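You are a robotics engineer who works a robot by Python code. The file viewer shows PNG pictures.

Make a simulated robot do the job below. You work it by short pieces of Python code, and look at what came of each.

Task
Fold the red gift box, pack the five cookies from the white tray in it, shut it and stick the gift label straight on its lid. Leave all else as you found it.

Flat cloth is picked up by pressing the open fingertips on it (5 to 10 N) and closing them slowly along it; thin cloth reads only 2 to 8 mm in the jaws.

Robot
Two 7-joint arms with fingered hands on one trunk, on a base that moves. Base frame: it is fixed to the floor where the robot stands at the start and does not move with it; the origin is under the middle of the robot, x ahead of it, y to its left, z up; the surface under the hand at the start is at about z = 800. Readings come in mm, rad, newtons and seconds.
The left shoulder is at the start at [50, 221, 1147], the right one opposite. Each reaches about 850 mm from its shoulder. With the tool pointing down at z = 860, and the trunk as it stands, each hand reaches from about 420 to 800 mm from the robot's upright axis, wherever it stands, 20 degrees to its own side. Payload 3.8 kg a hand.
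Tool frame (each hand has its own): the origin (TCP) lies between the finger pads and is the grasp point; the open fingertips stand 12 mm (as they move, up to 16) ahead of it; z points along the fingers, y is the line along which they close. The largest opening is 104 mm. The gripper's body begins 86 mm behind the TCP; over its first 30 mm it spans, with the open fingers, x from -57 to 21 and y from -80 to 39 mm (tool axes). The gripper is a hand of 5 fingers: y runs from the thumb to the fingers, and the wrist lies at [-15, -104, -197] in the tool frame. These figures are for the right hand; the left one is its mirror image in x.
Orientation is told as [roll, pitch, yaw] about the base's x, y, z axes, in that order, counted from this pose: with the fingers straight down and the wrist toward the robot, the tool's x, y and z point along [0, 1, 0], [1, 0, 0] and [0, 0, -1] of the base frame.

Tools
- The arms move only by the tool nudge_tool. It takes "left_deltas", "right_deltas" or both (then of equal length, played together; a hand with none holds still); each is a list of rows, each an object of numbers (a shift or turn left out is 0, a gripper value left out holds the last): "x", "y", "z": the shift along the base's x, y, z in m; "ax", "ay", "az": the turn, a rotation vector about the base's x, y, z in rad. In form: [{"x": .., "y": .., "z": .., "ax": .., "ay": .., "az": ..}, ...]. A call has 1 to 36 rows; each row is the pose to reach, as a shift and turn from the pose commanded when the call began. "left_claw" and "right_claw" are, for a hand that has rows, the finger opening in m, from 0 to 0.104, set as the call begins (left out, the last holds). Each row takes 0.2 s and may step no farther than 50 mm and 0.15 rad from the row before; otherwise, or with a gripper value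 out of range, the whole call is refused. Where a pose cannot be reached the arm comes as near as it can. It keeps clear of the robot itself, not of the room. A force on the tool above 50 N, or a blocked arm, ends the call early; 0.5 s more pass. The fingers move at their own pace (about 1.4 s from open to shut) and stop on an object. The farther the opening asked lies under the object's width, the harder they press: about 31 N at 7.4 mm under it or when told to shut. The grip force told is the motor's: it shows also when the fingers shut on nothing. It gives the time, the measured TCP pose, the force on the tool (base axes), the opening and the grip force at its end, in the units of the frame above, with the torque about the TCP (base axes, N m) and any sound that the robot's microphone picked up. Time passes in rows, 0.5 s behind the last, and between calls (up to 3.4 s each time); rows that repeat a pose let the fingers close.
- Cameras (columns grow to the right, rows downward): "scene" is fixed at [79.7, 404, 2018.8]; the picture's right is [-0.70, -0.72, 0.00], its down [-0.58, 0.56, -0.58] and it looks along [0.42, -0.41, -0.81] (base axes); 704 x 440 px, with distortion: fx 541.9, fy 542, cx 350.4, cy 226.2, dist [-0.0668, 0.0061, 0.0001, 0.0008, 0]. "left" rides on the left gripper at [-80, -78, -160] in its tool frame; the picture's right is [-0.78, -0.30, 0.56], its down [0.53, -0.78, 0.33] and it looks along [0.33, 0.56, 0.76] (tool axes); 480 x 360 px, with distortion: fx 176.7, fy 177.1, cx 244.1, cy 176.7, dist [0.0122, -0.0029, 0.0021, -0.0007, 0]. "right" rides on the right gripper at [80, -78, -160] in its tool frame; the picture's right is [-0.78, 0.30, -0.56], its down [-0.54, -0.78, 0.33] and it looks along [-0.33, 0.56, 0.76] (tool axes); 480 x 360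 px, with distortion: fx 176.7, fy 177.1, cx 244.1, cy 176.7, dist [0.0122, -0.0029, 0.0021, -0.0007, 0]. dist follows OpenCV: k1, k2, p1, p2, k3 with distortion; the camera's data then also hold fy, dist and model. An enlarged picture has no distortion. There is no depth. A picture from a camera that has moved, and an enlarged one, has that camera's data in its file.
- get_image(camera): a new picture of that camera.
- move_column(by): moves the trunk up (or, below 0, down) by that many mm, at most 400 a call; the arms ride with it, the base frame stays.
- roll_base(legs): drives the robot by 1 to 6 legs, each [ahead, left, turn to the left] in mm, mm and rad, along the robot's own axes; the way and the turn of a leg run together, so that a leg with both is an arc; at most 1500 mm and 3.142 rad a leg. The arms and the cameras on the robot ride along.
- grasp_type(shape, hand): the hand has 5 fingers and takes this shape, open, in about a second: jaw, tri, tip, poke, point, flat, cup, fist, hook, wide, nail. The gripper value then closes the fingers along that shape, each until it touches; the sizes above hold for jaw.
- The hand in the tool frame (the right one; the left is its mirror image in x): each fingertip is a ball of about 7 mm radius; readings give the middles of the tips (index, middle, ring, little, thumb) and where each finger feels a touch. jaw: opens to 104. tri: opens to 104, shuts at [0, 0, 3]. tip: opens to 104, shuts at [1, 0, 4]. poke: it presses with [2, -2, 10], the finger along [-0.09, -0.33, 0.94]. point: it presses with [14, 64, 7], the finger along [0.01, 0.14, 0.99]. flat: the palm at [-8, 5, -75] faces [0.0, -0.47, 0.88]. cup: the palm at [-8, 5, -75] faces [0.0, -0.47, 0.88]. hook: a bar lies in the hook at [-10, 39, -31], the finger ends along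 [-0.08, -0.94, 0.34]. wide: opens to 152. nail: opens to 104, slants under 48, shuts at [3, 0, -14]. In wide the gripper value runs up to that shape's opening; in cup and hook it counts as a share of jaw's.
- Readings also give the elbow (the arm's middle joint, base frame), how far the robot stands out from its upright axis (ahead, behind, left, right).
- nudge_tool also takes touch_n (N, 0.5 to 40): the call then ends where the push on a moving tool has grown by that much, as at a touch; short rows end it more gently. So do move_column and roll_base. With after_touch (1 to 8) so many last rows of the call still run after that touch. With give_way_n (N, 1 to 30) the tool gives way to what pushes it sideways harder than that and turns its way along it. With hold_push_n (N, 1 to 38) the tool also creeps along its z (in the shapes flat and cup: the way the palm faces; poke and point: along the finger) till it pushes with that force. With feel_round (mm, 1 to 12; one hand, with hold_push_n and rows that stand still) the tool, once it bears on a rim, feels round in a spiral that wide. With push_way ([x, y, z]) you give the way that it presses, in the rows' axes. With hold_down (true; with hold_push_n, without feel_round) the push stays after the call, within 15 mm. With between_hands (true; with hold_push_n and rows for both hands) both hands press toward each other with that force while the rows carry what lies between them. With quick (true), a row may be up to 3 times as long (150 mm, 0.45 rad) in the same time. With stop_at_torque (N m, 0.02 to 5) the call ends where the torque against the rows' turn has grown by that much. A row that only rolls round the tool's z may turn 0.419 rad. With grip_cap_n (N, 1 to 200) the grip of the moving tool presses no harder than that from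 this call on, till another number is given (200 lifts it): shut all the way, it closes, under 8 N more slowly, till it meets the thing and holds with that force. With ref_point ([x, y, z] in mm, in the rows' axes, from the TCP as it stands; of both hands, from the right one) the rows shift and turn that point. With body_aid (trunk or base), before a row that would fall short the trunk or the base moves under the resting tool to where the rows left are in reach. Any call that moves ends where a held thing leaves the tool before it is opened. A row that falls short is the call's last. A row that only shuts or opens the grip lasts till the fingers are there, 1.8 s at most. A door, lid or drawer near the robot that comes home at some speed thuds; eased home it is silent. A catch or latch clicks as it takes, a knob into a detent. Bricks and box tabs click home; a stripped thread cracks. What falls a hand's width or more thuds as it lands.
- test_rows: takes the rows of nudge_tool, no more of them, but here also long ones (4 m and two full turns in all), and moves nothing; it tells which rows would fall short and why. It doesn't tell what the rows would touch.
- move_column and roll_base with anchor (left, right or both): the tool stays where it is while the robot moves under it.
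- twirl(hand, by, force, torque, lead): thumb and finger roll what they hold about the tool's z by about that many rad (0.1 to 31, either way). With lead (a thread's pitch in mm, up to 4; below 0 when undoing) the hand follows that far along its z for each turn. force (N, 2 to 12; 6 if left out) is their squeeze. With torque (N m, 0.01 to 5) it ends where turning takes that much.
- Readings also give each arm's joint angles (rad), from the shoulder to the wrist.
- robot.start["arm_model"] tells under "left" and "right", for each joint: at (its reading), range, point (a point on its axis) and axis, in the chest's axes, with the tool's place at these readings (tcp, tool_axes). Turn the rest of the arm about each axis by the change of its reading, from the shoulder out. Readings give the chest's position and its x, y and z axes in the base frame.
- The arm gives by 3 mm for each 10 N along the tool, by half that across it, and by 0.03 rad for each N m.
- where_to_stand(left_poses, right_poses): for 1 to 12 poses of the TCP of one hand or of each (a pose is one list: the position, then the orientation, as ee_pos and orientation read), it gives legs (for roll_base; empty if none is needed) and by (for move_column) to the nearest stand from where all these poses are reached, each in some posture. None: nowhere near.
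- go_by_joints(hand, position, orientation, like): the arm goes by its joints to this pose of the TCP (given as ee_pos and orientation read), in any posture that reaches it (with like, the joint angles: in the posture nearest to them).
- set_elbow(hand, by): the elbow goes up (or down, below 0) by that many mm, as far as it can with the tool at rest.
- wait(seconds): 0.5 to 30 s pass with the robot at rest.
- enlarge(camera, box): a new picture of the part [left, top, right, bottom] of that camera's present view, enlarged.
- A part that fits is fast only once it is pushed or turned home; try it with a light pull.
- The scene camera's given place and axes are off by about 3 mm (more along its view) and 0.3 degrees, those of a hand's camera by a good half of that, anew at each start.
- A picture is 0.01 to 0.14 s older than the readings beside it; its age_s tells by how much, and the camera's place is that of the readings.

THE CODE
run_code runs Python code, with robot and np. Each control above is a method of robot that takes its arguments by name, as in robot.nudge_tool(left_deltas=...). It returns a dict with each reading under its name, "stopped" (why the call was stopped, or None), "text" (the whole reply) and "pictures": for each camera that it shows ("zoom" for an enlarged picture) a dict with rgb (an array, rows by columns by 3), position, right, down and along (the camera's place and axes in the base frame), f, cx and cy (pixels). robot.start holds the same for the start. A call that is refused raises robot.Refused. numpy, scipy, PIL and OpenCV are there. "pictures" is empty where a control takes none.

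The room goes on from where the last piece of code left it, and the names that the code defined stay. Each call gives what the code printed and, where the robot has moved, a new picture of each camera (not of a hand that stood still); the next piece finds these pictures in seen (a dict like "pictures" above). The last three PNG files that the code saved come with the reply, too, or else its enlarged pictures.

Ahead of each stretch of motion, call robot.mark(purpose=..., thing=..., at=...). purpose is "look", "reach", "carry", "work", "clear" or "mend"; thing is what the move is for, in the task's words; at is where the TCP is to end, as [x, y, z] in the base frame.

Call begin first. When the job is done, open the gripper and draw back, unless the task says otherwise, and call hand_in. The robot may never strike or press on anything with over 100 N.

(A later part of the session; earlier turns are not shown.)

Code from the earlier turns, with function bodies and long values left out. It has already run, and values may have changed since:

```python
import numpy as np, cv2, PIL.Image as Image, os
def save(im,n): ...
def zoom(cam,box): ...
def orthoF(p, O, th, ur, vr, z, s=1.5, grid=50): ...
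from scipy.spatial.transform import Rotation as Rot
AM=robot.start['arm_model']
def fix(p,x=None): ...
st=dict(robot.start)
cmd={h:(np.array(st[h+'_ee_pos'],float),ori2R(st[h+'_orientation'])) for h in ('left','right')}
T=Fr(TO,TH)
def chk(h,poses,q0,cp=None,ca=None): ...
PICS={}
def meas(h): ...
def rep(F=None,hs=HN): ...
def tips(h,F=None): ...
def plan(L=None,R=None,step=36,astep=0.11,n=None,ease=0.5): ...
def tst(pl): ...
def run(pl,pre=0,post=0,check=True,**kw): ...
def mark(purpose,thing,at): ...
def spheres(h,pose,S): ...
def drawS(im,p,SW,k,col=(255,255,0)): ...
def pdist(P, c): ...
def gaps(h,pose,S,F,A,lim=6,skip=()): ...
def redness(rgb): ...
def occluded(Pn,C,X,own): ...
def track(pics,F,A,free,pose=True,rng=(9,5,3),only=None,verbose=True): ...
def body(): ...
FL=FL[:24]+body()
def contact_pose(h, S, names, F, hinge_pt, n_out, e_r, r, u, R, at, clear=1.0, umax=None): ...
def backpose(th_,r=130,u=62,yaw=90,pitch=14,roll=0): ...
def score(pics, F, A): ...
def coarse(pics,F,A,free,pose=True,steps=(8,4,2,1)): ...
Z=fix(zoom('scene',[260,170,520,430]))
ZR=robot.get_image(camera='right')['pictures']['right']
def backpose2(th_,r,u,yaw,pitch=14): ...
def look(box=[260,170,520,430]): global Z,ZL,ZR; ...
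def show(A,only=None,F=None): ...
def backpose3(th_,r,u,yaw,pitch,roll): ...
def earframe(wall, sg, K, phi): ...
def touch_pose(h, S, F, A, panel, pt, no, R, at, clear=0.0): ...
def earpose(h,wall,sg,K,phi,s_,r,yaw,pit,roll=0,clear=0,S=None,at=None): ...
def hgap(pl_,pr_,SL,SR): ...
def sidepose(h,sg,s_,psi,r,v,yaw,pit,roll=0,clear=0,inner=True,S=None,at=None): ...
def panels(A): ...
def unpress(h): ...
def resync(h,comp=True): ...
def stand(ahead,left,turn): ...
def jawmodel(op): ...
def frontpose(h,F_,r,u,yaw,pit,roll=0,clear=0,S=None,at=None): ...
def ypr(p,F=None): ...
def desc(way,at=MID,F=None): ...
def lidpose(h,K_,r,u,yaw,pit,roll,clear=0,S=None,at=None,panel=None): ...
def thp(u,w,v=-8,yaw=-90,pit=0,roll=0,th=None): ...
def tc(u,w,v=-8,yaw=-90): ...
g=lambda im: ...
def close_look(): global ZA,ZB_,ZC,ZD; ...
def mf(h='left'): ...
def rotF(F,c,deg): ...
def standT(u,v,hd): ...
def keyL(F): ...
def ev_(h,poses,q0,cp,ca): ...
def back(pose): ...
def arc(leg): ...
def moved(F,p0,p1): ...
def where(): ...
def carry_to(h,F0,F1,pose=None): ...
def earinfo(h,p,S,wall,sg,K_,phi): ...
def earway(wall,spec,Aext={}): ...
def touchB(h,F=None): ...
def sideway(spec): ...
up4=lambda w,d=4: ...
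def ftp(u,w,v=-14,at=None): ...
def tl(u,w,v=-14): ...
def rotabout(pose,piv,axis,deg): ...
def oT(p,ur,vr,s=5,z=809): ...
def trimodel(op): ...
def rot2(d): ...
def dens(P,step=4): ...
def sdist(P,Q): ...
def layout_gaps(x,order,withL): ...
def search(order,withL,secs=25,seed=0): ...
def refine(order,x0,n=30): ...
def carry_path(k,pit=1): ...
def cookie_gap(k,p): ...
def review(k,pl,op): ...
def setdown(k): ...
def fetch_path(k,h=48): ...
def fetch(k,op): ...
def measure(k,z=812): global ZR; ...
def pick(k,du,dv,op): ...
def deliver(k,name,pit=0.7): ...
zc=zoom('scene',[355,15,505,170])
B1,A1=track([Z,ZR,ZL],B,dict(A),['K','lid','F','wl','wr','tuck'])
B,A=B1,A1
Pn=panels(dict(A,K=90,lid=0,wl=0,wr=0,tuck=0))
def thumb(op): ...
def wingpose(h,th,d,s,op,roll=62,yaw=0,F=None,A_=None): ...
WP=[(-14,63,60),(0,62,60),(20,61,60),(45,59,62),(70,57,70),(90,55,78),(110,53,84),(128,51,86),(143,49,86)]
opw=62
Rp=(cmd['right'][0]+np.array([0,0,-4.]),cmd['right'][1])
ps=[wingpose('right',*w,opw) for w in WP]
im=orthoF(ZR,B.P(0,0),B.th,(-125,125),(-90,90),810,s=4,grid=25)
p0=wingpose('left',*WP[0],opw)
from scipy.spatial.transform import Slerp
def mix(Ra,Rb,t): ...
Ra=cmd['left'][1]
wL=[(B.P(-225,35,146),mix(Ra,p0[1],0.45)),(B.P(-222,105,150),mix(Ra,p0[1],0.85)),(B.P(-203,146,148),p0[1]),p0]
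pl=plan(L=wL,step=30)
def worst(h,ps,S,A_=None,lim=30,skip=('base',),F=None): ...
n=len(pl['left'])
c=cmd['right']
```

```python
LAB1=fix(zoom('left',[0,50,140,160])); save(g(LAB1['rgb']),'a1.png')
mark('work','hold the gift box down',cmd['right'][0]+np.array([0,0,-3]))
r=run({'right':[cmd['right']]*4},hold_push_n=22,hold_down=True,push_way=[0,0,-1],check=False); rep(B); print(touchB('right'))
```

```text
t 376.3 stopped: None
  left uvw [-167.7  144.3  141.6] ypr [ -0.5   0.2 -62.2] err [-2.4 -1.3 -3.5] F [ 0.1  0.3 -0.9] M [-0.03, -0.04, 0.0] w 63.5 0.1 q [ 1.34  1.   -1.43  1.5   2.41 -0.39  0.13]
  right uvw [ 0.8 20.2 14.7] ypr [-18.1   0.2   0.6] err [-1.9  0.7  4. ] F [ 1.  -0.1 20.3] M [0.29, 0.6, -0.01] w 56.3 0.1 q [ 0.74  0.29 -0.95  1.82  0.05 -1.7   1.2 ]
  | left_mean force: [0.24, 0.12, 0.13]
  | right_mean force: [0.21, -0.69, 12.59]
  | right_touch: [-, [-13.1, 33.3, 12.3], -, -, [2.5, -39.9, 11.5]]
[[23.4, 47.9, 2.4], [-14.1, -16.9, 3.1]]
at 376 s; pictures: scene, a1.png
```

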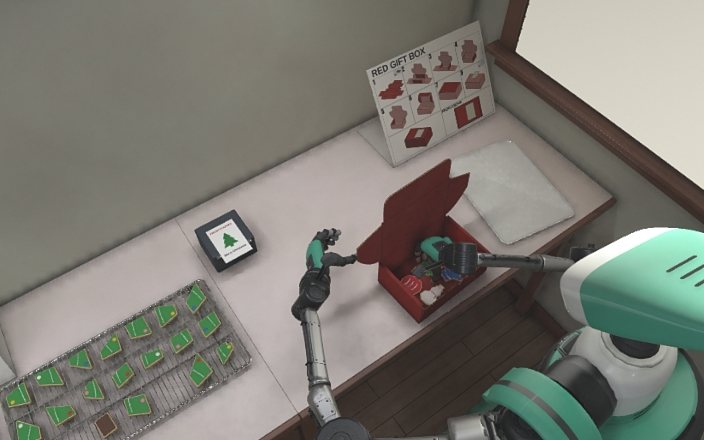

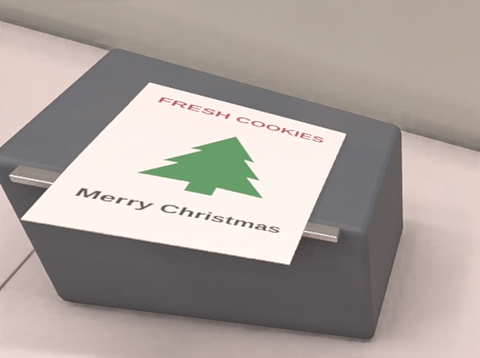

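```python
def up(p,dz=3,du=0,dv=0): return (p[0]+B.V(du,dv,dz),p[1])
wL=[up(wingpose('left',*w,opw)) for w in WP[1:6]]
pl=plan(L=wL,step=13,ease=0.3); print(len(pl['left']))
mark('work','left wing of the gift box',wL[-1][0])
r=run(pl); rep(B); print(touchB('left'),touchB('right'))
look([330,140,510,335]); B1,A1=track([Z,ZL],B,dict(A,wl=88),['K','lid','wl']); show(A1,F=B1)
```

```text
10
t 378.9 stopped: None
  left uvw [-118.4   65.9  167.6] ypr [ -0.7   0.3 -62.2] err [-3.  -0.4 -3. ] F [-1.  -1.  -0.3] M [-0.01, -0.01, -0.02] w 63.9 0.1 q [ 1.69  1.14 -1.85  1.91  2.   -0.12  0.69]
  right uvw [ 0.8 19.8 14.9] ypr [-18.1   0.6   0.4] err [-2.3  0.7  4.2] F [ 2.5 -1.5 23.1] M [0.15, 0.48, 0.04] w 55.9 0.1 q [ 0.75  0.29 -0.95  1.82  0.04 -1.7   1.2 ]
  | left_touch: [-, -, -, -, [-4.6, -46.3, 10.6]]
  | right_touch: [-, [-11.8, 34.3, 11.8], -, -, [2.8, -39.6, 10.8]]
[[-107.4, 19.5, 166.4]] [[22.6, 48.9, 3.4], [-14.2, -16.9, 3.7]]
shift [-1.5  2.5  0.2] {'K': 88.7, 'lid': 0.7, 'wl': 90.3} n 270 med 0.67
at 379 s; pictures: scene, left, o1.png, o2.png, o3.png
```

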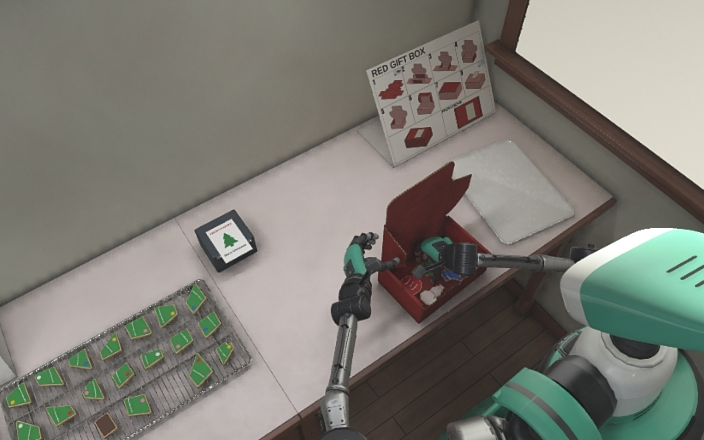

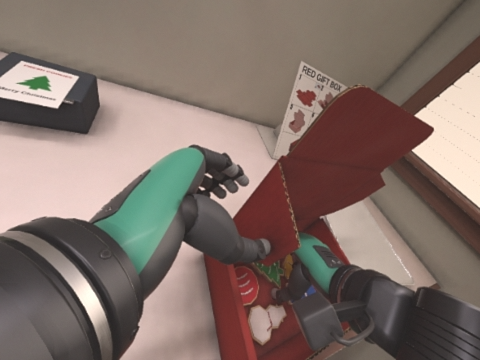

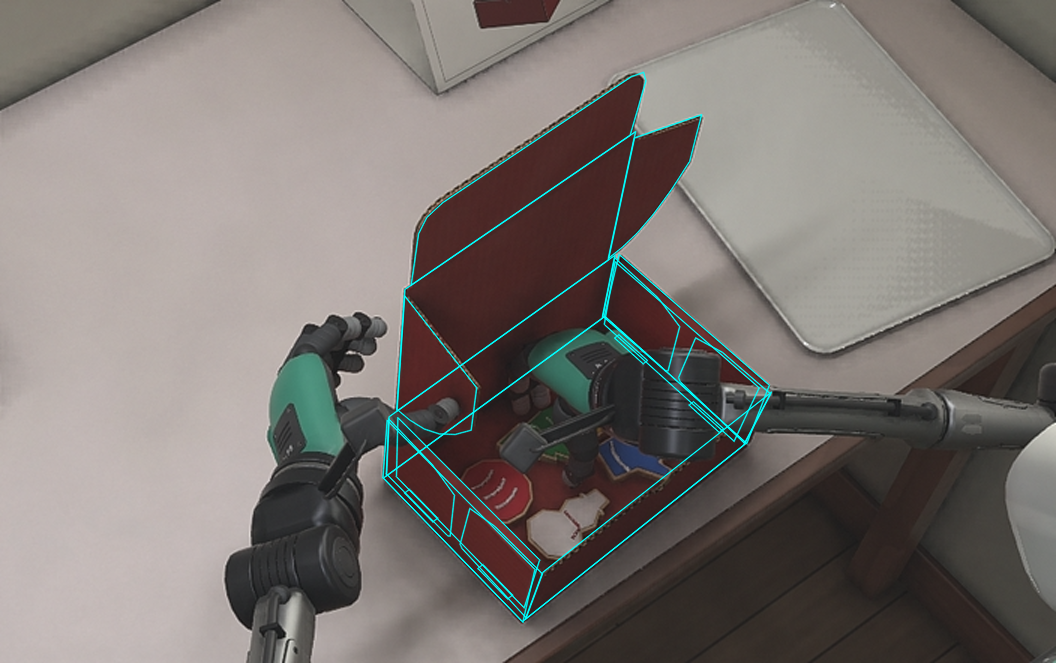

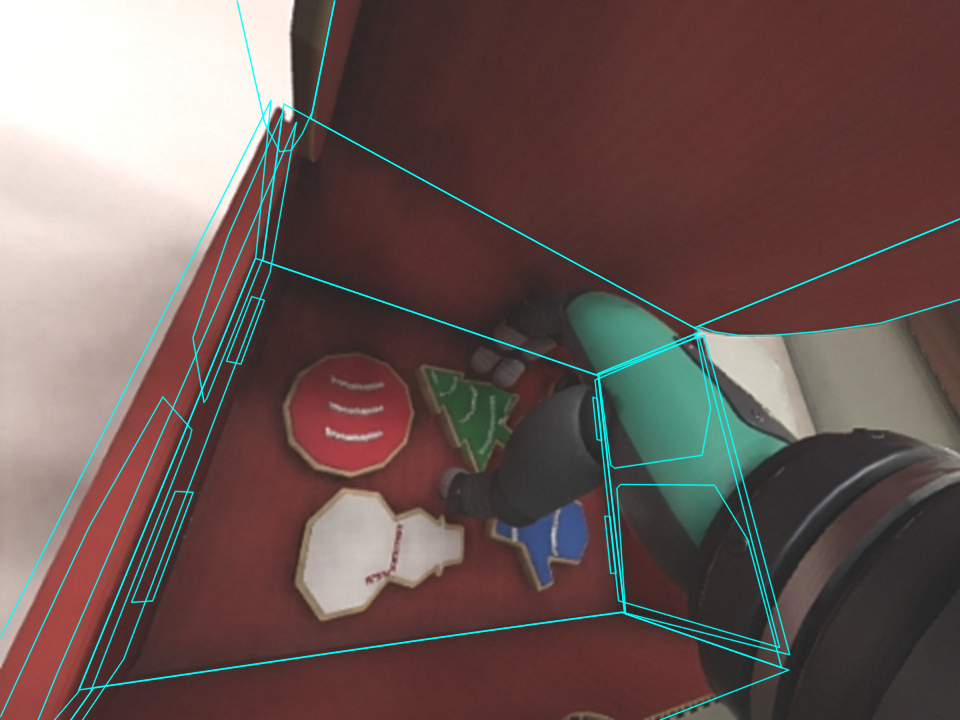

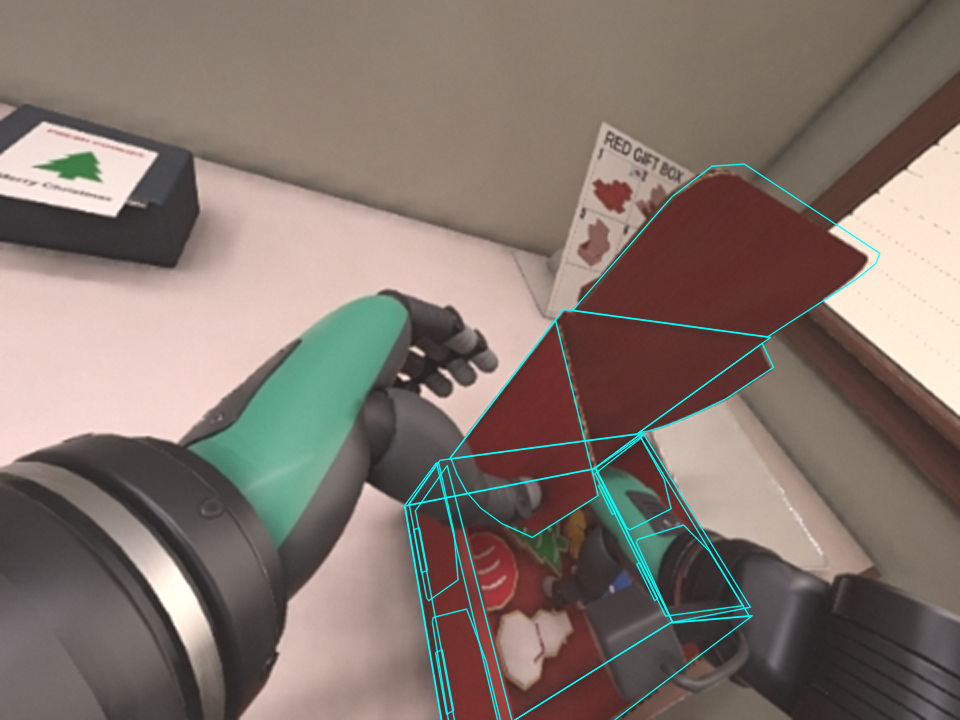

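```python
wL=[up(wingpose('left',*w,opw),dv=2) for w in [(110,53,84),(128,51,86),(141,49,86)]]
pl=plan(L=wL,step=13,ease=0.3); print(len(pl['left']),tst(pl))
r=run(pl); rep(B); print(touchB('left'),touchB('right'), st['left_elbow'] if 'left_elbow' in st else None)
m=B.inv(meas('left')[0]); c=cmd['left']
tgt=(c[0]+B.V(-68-m[0],80-m[1],0),c[1])
pl=plan(L=[tgt],n=4,ease=0); 
r=run(pl,post=8,left_claw=0.0,grip_cap_n=9); rep(B); print(touchB('left'),touchB('right'))
```

```text
5 every row is in reach
t 380.5 stopped: None
  left uvw [-76.4  83.7 176.2] ypr [ -0.8   0.5 -62.3] err [-4.9 -0.9 -1.4] F [-1.9 -0.2  0.4] M [0.02, -0.04, -0.05] w 62.6 0.0 q [ 1.95  0.94 -2.14  1.85  1.95  0.02  0.92]
  right uvw [ 1.  19.8 14.7] ypr [-18.    0.2   0.5] err [-2.3  0.5  4. ] F [ 3.  -1.3 21.4] M [0.2, 0.54, 0.11] w 56.1 0.2 q [ 0.75  0.29 -0.95  1.82  0.05 -1.7   1.2 ]
  | left_touch: [-, -, -, -, [-0.8, -35.1, 7.4]]
  | right_touch: [-, [-12.6, 33.8, 12.2], -, -, [4.1, -39.9, 11.3]]
[[-69.9, 48.5, 173.2]] [[23.3, 48.1, 2.5], [-15.3, -16.8, 3.3]] [254.2, 254.3, 1181.4]
t 383.4 stopped: None
  left uvw [-68.6  82.4 176.2] ypr [ -0.6   0.5 -62.1] err [-2.4 -0.5 -1.4] F [1.3 1.6 0.1] M [0.02, -0.02, 0.02] w 13.7 6.2 q [ 2.03  0.89 -2.25  1.86  2.01  0.09  0.92]
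  right uvw [ 1.2 20.  15.1] ypr [-17.9   0.6   0.5] err [-2.1  0.3  4.4] F [ 2.3 -0.9 22.3] M [0.17, 0.48, 0.12] w 56.0 0.1 q [ 0.75  0.29 -0.95  1.82  0.05 -1.7   1.2 ]
  | left_mean force: [0.27, 0.78, 0.13]
  | left_touch: [[-6.4, -2.2, 3.0], [10.6, -1.1, 3.3], -, -, [-0.8, -14.2, 2.2]]
  | right_mean force: [-0.66, -2.4, 23.0]
  | right_touch: [-, [-12.3, 34.1, 12.2], -, -, [3.7, -40.2, 12.4]]
[[-63.0, 80.1, 180.4], [-70.7, 81.4, 165.3], [-66.4, 68.2, 175.8]] [[23.3, 48.9, 3.2], [-14.8, -16.9, 2.3]]
at 384 s; pictures: scene, left
```

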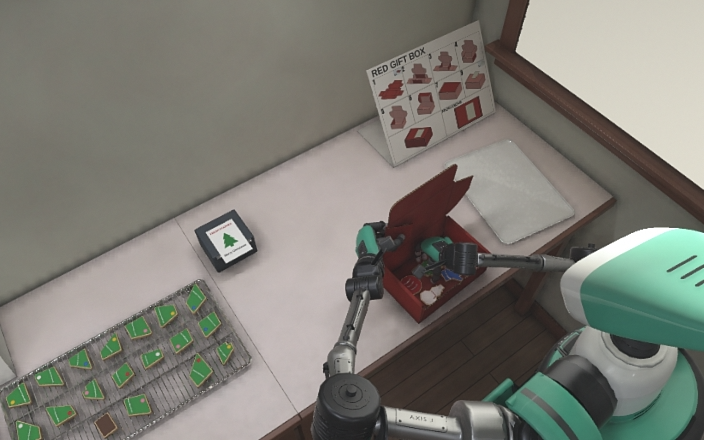

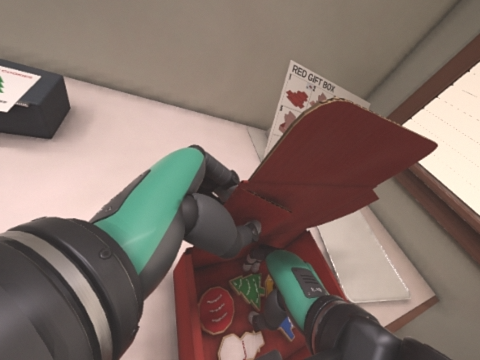

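```python
look([330,140,510,335]); B1,A1=track([Z,ZL,ZR],B,dict(A,wl=167,K=88,lid=3),['K','lid','wr','tuck']); show(A1,F=B1)
zl=zoom('left',[190,150,330,270]); save(g(zl['rgb']),'a1.png')
opr=62
p0=wingpose('right',*WP[0],opr,F=B1,A_=A1); c=meas('right'); Ra=c[1]
wR=[(B.P(2,12,60),Ra),(B.P(30,-8,118),mix(Ra,p0[1],0.15)),(B.P(130,-5,145),mix(Ra,p0[1],0.5)),(B.P(215,50,150),mix(Ra,p0[1],0.85)),(B.P(222,112,150),p0[1]),(B.P(203,144,149),p0[1]),up(p0)]
cs=cmd['right']; cmd['right']=c
pl=plan(R=wR,step=36); print(len(pl['right']),worst('right',pl['right'],trimodel(opr),A1,F=B1),tst(pl)); cmd['right']=cs
print(min(hgap(meas('left'),p,jawmodel(12),trimodel(opr)) for p in pl['right']))
print(chk('right',pl['right'][::3],np.array(st['right_joint angles'])))
```

```text
shift [ 0.1  1.6 -0.4] {'K': 86.6, 'lid': 6.6, 'wr': 0.2, 'tuck': 2.7} n 233 med 0.85
17 {'K': ('m2', 12.6, 0), 'table': ('m0', 21.5, 0), 'lid': ('m2', 17.5, 1), 'wr': ('t1', 9.5, 16)} every row is in reach
(55.6, 't2', 'cam')
   r [ 0.94  0.39 -1.12  1.85  0.24 -1.72  1.36] err 0.0 elbow [ 188. -492.  963.] wrist [ 355. -216. 1029.]
   r [ 1.24  0.61 -1.25  2.08  0.6  -1.69  1.56] err 0.0 elbow [ 201. -553. 1041.] wrist [ 326. -255. 1101.]
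   r [ 1.2   1.1  -1.14  2.26  0.86 -1.19  1.49] err 0.0 elbow [ 101. -646. 1084.] wrist [ 305. -390. 1118.]
   r [ 0.94  1.43 -0.94  2.07  1.49 -0.59  0.92] err 0.0 elbow [  14. -673. 1115.] wrist [ 315. -543. 1087.]
   r [ 0.59  1.   -0.37  1.56  1.91 -0.85  0.27] err 0.0 elbow [  58. -632. 1009.] wrist [ 386. -634. 1036.]
   r [ 0.76  0.72 -0.36  1.33  1.72 -0.97  0.27] err 0.0 elbow [ 121. -584.  982.] wrist [ 446. -611. 1029.]
[ 0.76398231  0.7205941  -0.35694554  1.32535008  1.7218167  -0.96983273
  0.26711868]
at 384 s; pictures: scene, o2.png, o3.png, a1.png
```

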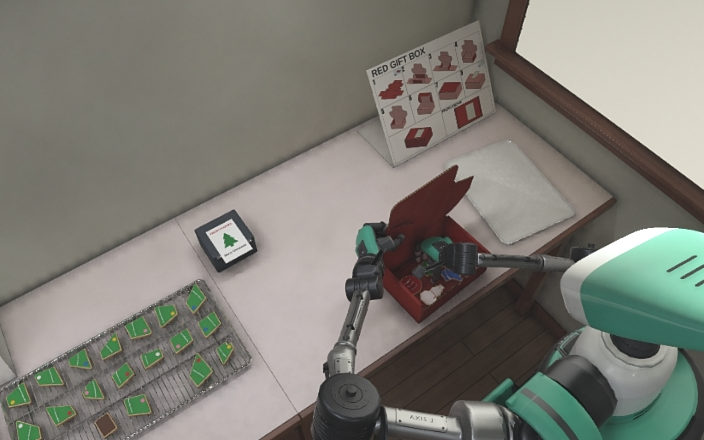

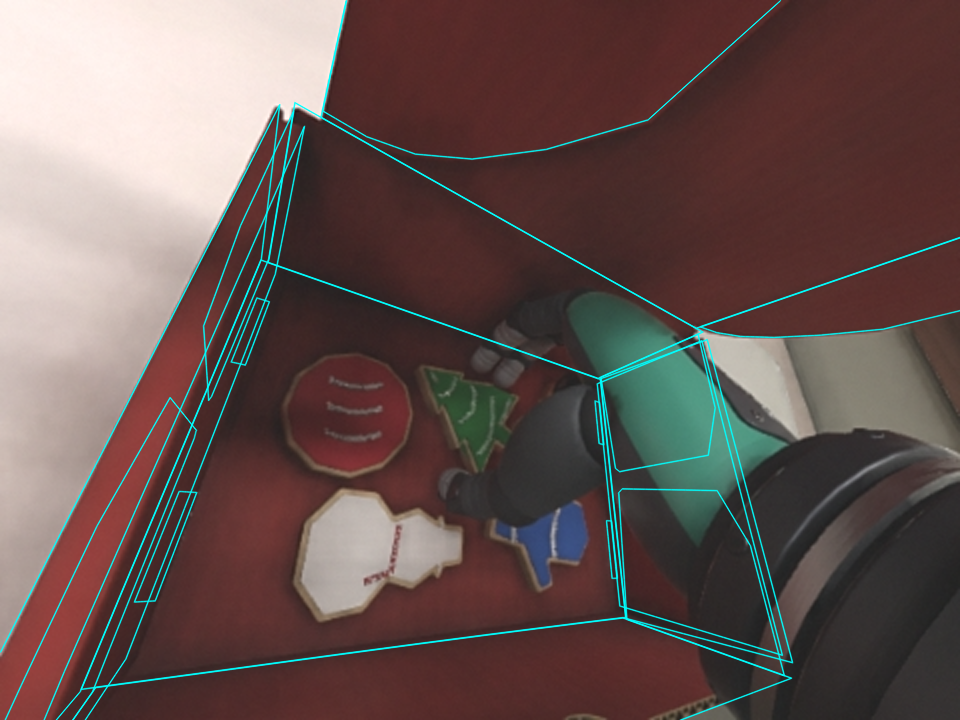

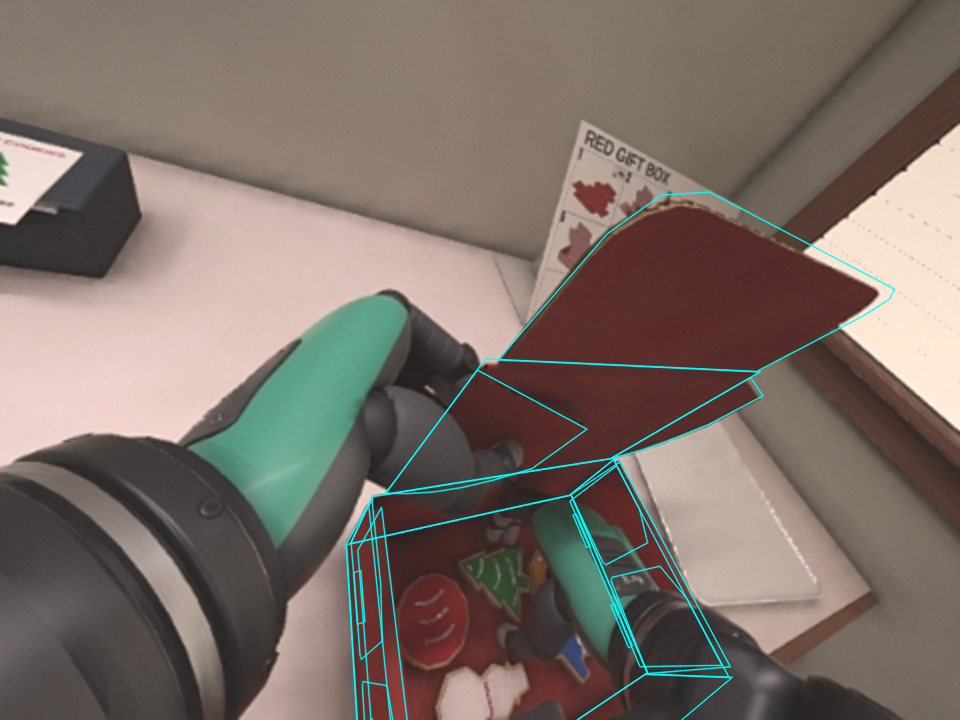

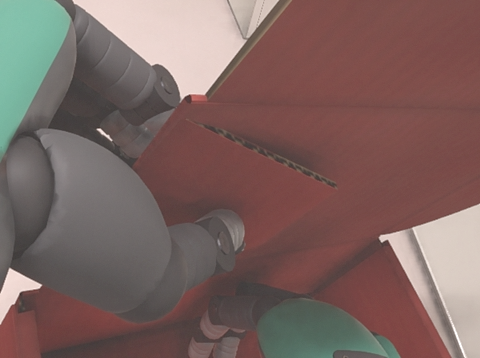

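```python
B,A=B1,A1
mark('work','hold the gift box down by its lid',cmd['left'][0])
r=run({'left':[cmd['left']]*3},left_claw=0.0,grip_cap_n=18,check=False); rep(B,['left'])
r=run({'left':[cmd['left']]*4},hold_push_n=16,hold_down=True,push_way=[0,0,-1],check=False); rep(B); print(touchB('left'))
```

```text
t 384.7 stopped: None
  left uvw [-68.2  79.1 177.2] ypr [ -0.2   0.6 -62.2] err [-3.7 -1.4 -0.4] F [-1.5  1.6 -0.1] M [0.0, -0.04, -0.02] w 0.0 12.4 q [ 2.03  0.89 -2.25  1.86  2.01  0.09  0.92]
  | left_mean force: [1.34, 0.2, 0.32]
  | left_touch: [[-4.9, -6.6, 3.3], [12.1, -4.8, 4.3], -, -, [0.3, -14.9, 2.5]]
  | right_mean force: [-1.88, -2.23, 22.24]
  | right_touch: [-, [-12.7, 35.0, 12.7], -, -, [3.5, -39.8, 10.9]]
t 385.9 stopped: None
  left uvw [-69.5  79.5 173.6] ypr [  0.    0.9 -62.6] err [-0.2  1.3  2.5] F [-2.6  0.6 14.4] M [-0.02, 0.12, -0.08] w 0.1 18.2 q [ 2.    0.9  -2.22  1.85  1.99  0.09  0.92]
  right uvw [ 1.8 18.  14.9] ypr [-17.5   0.6   0.5] err [-2.6 -0.5  4.2] F [ 3.4  0.6 21.8] M [0.24, 0.59, 0.1] w 56.0 0.0 q [ 0.74  0.29 -0.95  1.82  0.05 -1.7   1.2 ]
  | left_mean force: [1.2, 1.8, 10.67]
  | left_touch: [[-8.2, -8.4, 2.3], [13.1, -5.6, 3.3], -, -, [-0.9, -16.5, 3.2]]
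  | right_mean force: [-0.33, -2.25, 21.51]
  | right_touch: [-, [-12.4, 34.8, 11.9], -, -, [3.7, -40.6, 12.3]]
[[-63.6, 71.0, 179.7], [-72.5, 74.1, 160.4], [-66.2, 63.0, 172.7]]
at 386 s; pictures: scene, left
```

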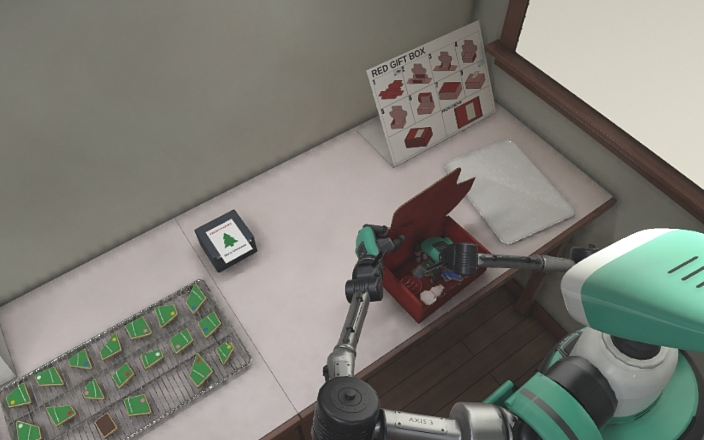

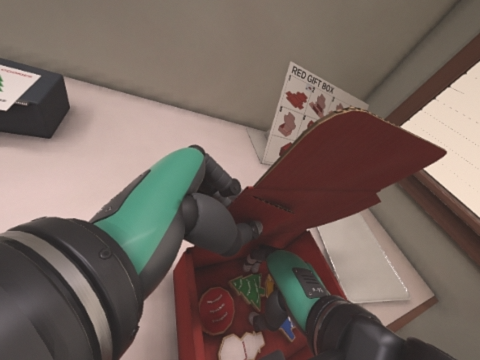

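```python
look([330,140,510,335]); B1,A1=track([Z,ZL,ZR],B,dict(A,wl=174,lid=11),['K','lid','wr','tuck']); 
B,A=B1,A1
resync('right')
p0=wingpose('right',*WP[0],opr); c=cmd['right']; Ra=c[1]
wR=[(B.P(2,10,58),Ra),(B.P(30,-12,118),mix(Ra,p0[1],0.15)),(B.P(130,-12,145),mix(Ra,p0[1],0.5)),(B.P(215,42,150),mix(Ra,p0[1],0.85)),(B.P(222,104,150),p0[1]),(B.P(203,138,149),p0[1]),up(p0)]
pl=plan(R=wR,step=36); w_=worst('right',pl['right'],trimodel(opr)); print(len(pl['right']),w_,tst(pl))
assert min(v[1] for k,v in w_.items() if k!='table')>3
mark('reach','right wing of the gift box',p0[0])
r=run(pl,right_claw=opr/1000); rep(B); print(tips('right'),st['stands out'])
look([330,140,510,335]); B1,A1=track([Z,ZL,ZR],B,dict(A),['K','lid','wr','tuck']); show(A1,F=B1)
```

```text
shift [-0.6 -0.7 -1.1] {'K': 85.2, 'lid': 11.8, 'wr': -2.4, 'tuck': 0.5} n 238 med 0.84
17 {'K': ('m2', 12.8, 0), 'table': ('t0', 16.4, 0), 'lid': ('m2', 19.3, 1), 'wr': ('t1', 7.3, 16)} every row is in reach
t 390.3 stopped: None
  left uvw [-70.4  81.  173. ] ypr [  1.2   0.9 -62.6] err [2.  1.  1.9] F [-3.1  0.3 14.9] M [-0.02, 0.1, -0.07] w 1.3 18.6 q [ 2.01  0.9  -2.23  1.86  2.    0.09  0.92]
  right uvw [168.9 135.6 143. ] ypr [ 0.8 -0.2 61.4] err [-2.6  0.6 -8.9] F [-1.1  0.1  0.1] M [0.0, -0.01, -0.03] w 63.2 0.1 q [ 0.64  0.46 -0.03  1.43  1.37 -1.17  0.32]
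  | left_touch: [[-3.0, -6.0, 2.0], [10.0, -4.8, 3.9], [27.4, -4.6, -1.1], -, [-1.0, -13.9, 3.3]]
[[160.3 173.6 148.3]
 [168.6 173.6 134.3]
 [230.2 128.7 148.4]
 [241.3 128.5 140.7]
 [166.8  96.8 141.7]] [688.0, 384.0, 514.0, 438.0]
shift [-0.4  2.7  0.7] {'K': 88.3, 'lid': 6.7, 'wr': -1.5, 'tuck': -1.5} n 284 med 0.81
at 390 s; pictures: scene, right, o1.png, o2.png, o3.png
```

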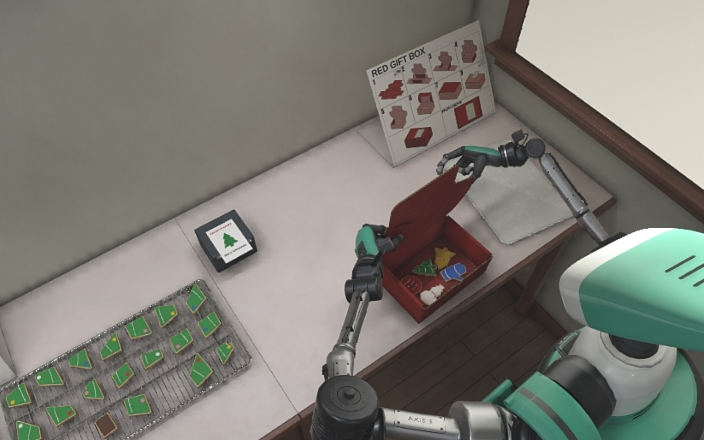

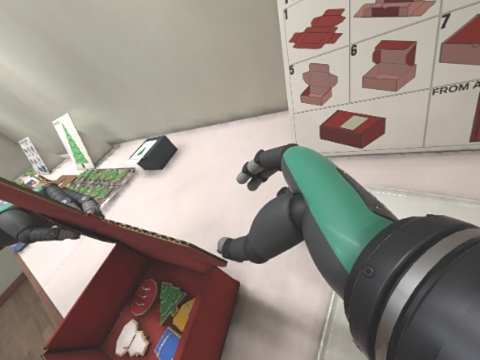

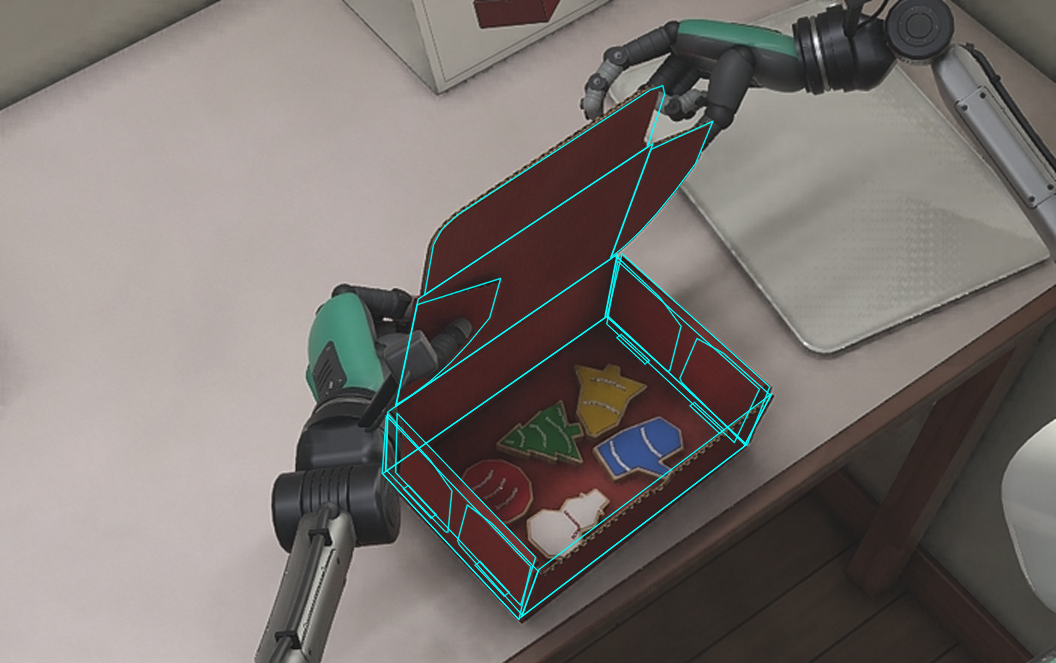

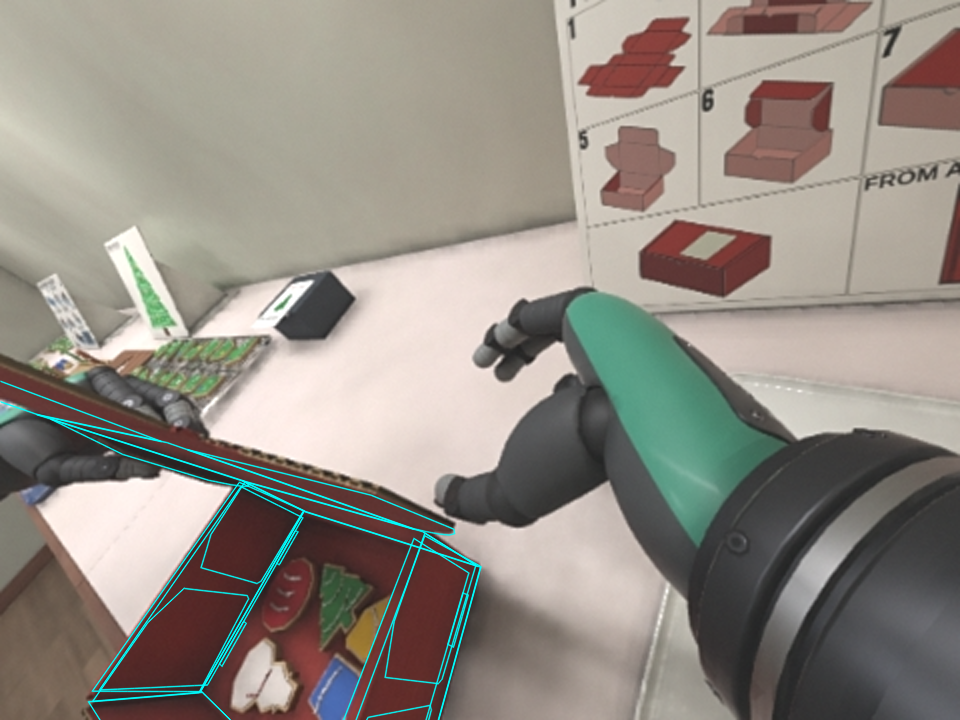

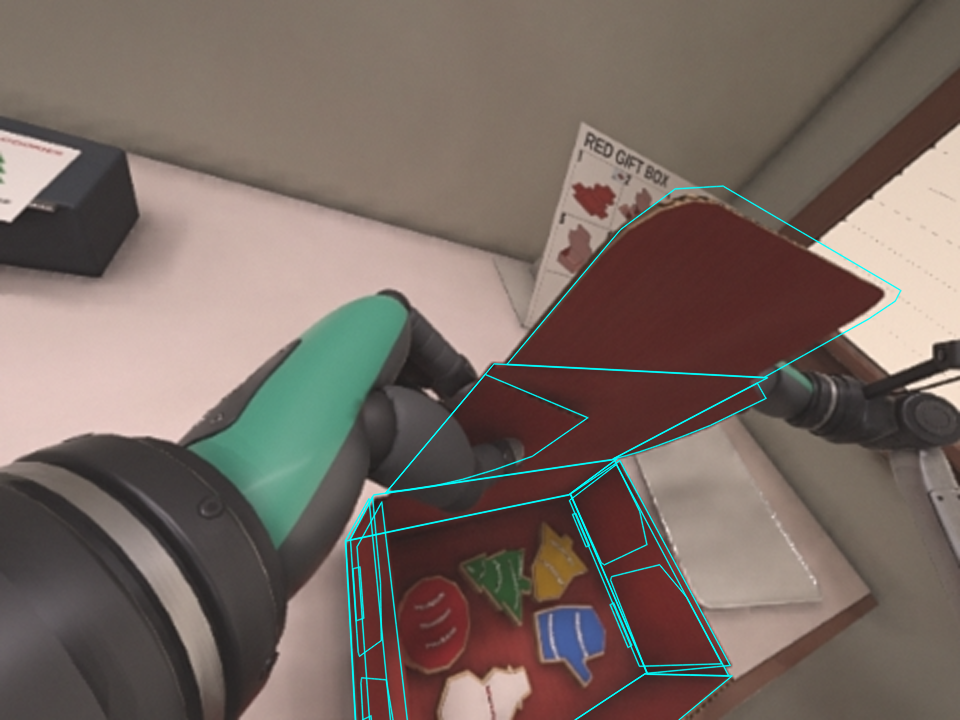

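```python
B,A=B1,A1
WPr=[(0,64,68),(20,63,70),(45,61,72),(70,57,76),(90,54,80),(110,52,84),(128,50,86),(141,49,86)]
wR=[up(wingpose('right',*w,opr),dz=7) for w in WPr[:5]]
pl=plan(R=wR,step=12,ease=0.3); print(len(pl['right']))
mark('work','right wing of the gift box',wR[-1][0])
r=run(pl); rep(B); print(touchB('left'),touchB('right'))
look([330,140,510,335]); B1,A1=track([Z,ZL,ZR],B,dict(A,wr=88),['K','lid','wr']); show(A1,F=B1)
```

```text
11
t 393.0 stopped: None
  left uvw [-67.5  76.6 172.7] ypr [  0.    0.5 -62.6] err [-0.7 -0.3  1.6] F [-1.1 -2.4 16.4] M [-0.08, 0.19, -0.48] w 1.8 17.9 q [ 2.    0.9  -2.21  1.86  1.99  0.08  0.92]
  right uvw [120.5  53.8 161.2] ypr [ 1.1 -0.3 61.6] err [-2.9 -1.1 -7.4] F [3.3 2.9 0. ] M [0.01, -0.02, 0.09] w 61.6 0.1 q [ 0.4   0.48  0.    1.85  1.3  -1.15  0.55]
  | left_touch: [[-4.2, -5.0, 0.8], [11.2, -4.0, 2.2], [26.7, -1.8, -2.0], [43.0, 3.1, -13.6], [0.4, -15.1, 4.3]]
  | right_touch: [-, -, -, -, [3.5, -47.8, 3.4]]
[[-64.9, 71.6, 176.0], [-70.7, 72.7, 161.7], [-81.6, 75.0, 149.9], [-99.4, 80.0, 140.8], [-63.9, 61.5, 170.2]] [[116.7, 6.0, 162.9]]
shift [4.6 1.4 2.2] {'K': 86.9, 'lid': 11.7, 'wr': 83.6} n 91 med 0.87
at 393 s; pictures: scene, right, o1.png, o2.png, o3.png
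```

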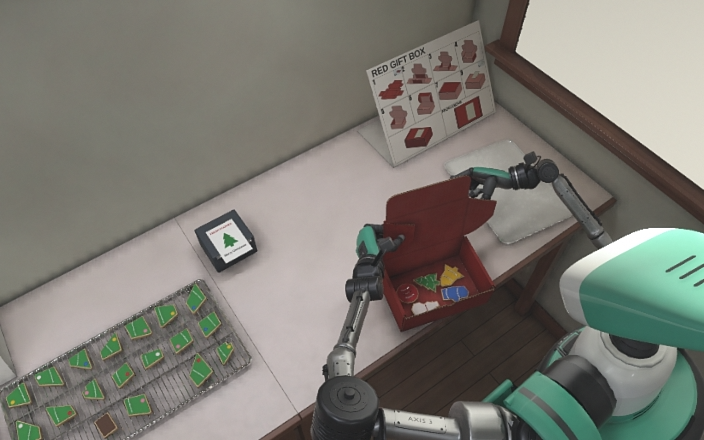

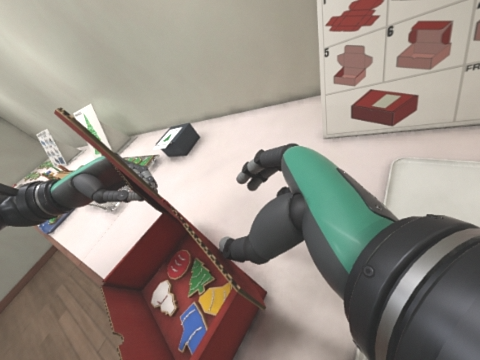

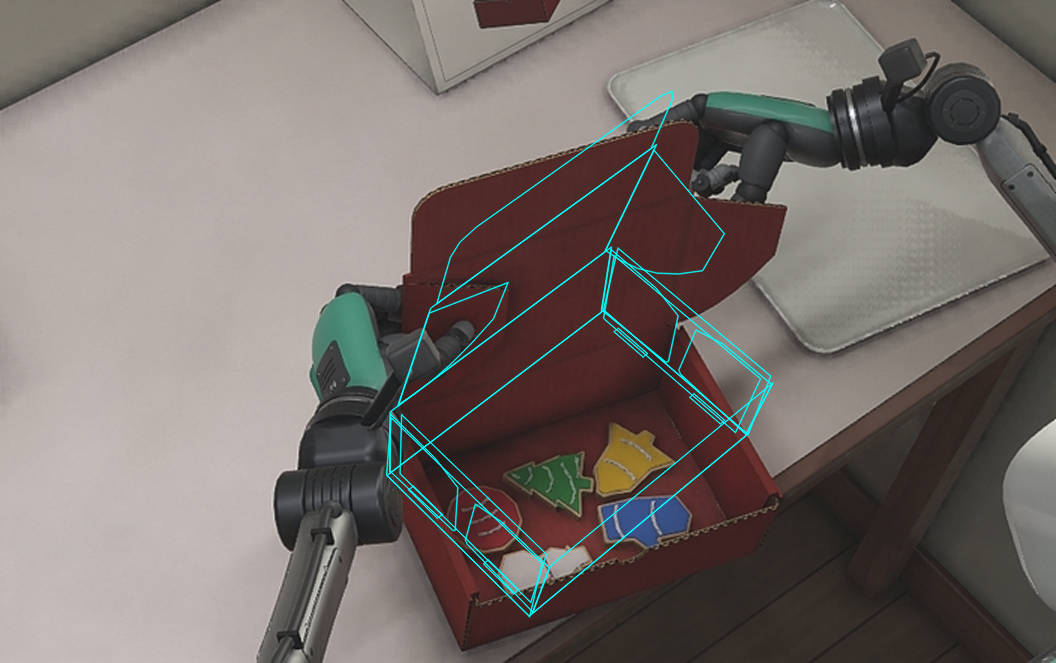

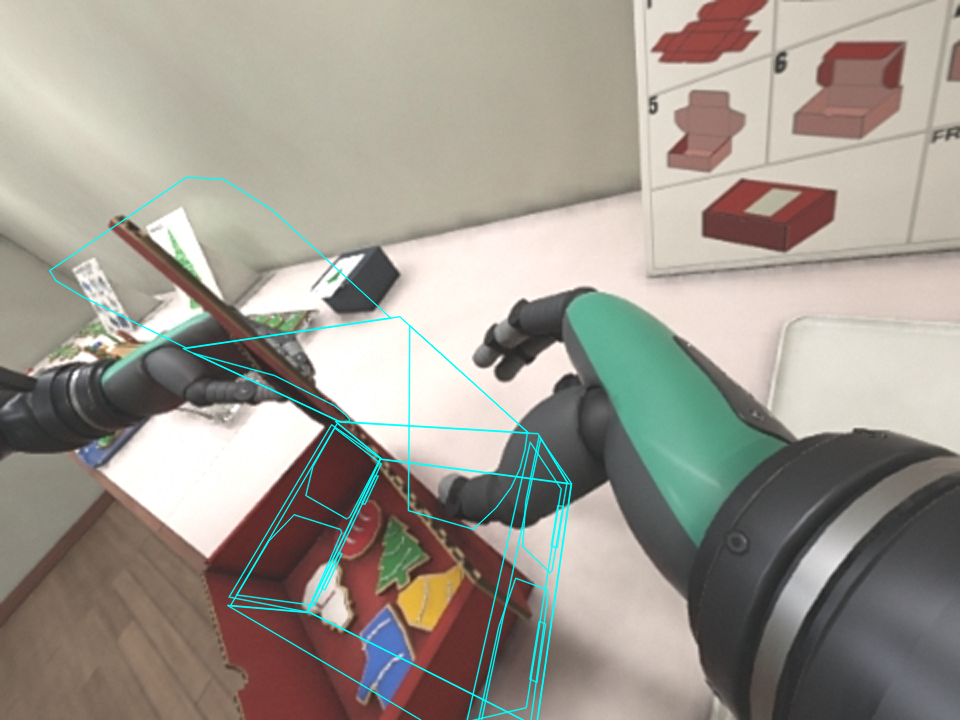

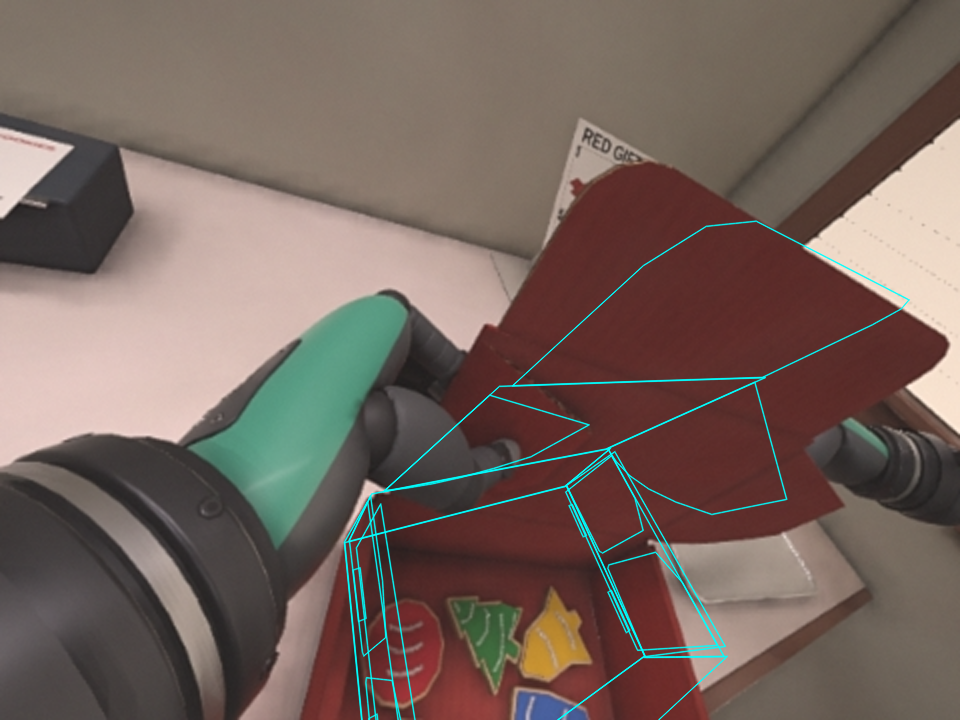

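```python
Bg=rotF(B,(-67,70),-22)
B1,A1=coarse([Z,ZL,ZR],Bg,dict(A,wr=10),['K','lid','wr'])
B1,A1=track([Z,ZL,ZR],B1,A1,['K','lid','wr','tuck','F']); show(A1,F=B1)
print(T.inv(B1.P(0,0)),np.degrees(B1.th-T.th),[T.inv(B1.P(a,b))[:2].round() for a,b in((118,-77),(-118,-77),(118,77),(-118,77))])
print(touchB('left',B1),touchB('right',B1))
```

```text
coarse [  7.7 -11.2   4.8] {'K': np.float64(88.3), 'lid': np.float64(-0.3), 'wr': np.float64(8.0)} 4598.0
shift [-1.5 -3.4 -0.9] {'K': 85.4, 'lid': 1.0, 'wr': 9.4, 'tuck': 0.7, 'F': 87.4} n 349 med 0.61
[196.4706478   64.96595914   0.        ] -14.972632326595061 [array([291., -40.]), array([63., 21.]), array([330., 109.]), array([102., 170.])]
[[-66.1, 91.5, 176.0], [-72.0, 90.8, 161.7], [-83.1, 89.6, 149.9], [-101.6, 88.7, 140.8], [-62.0, 82.3, 170.2]] [[126.9, 85.9, 162.9]]
at 393 s; pictures: o1.png, o2.png, o3.png
```

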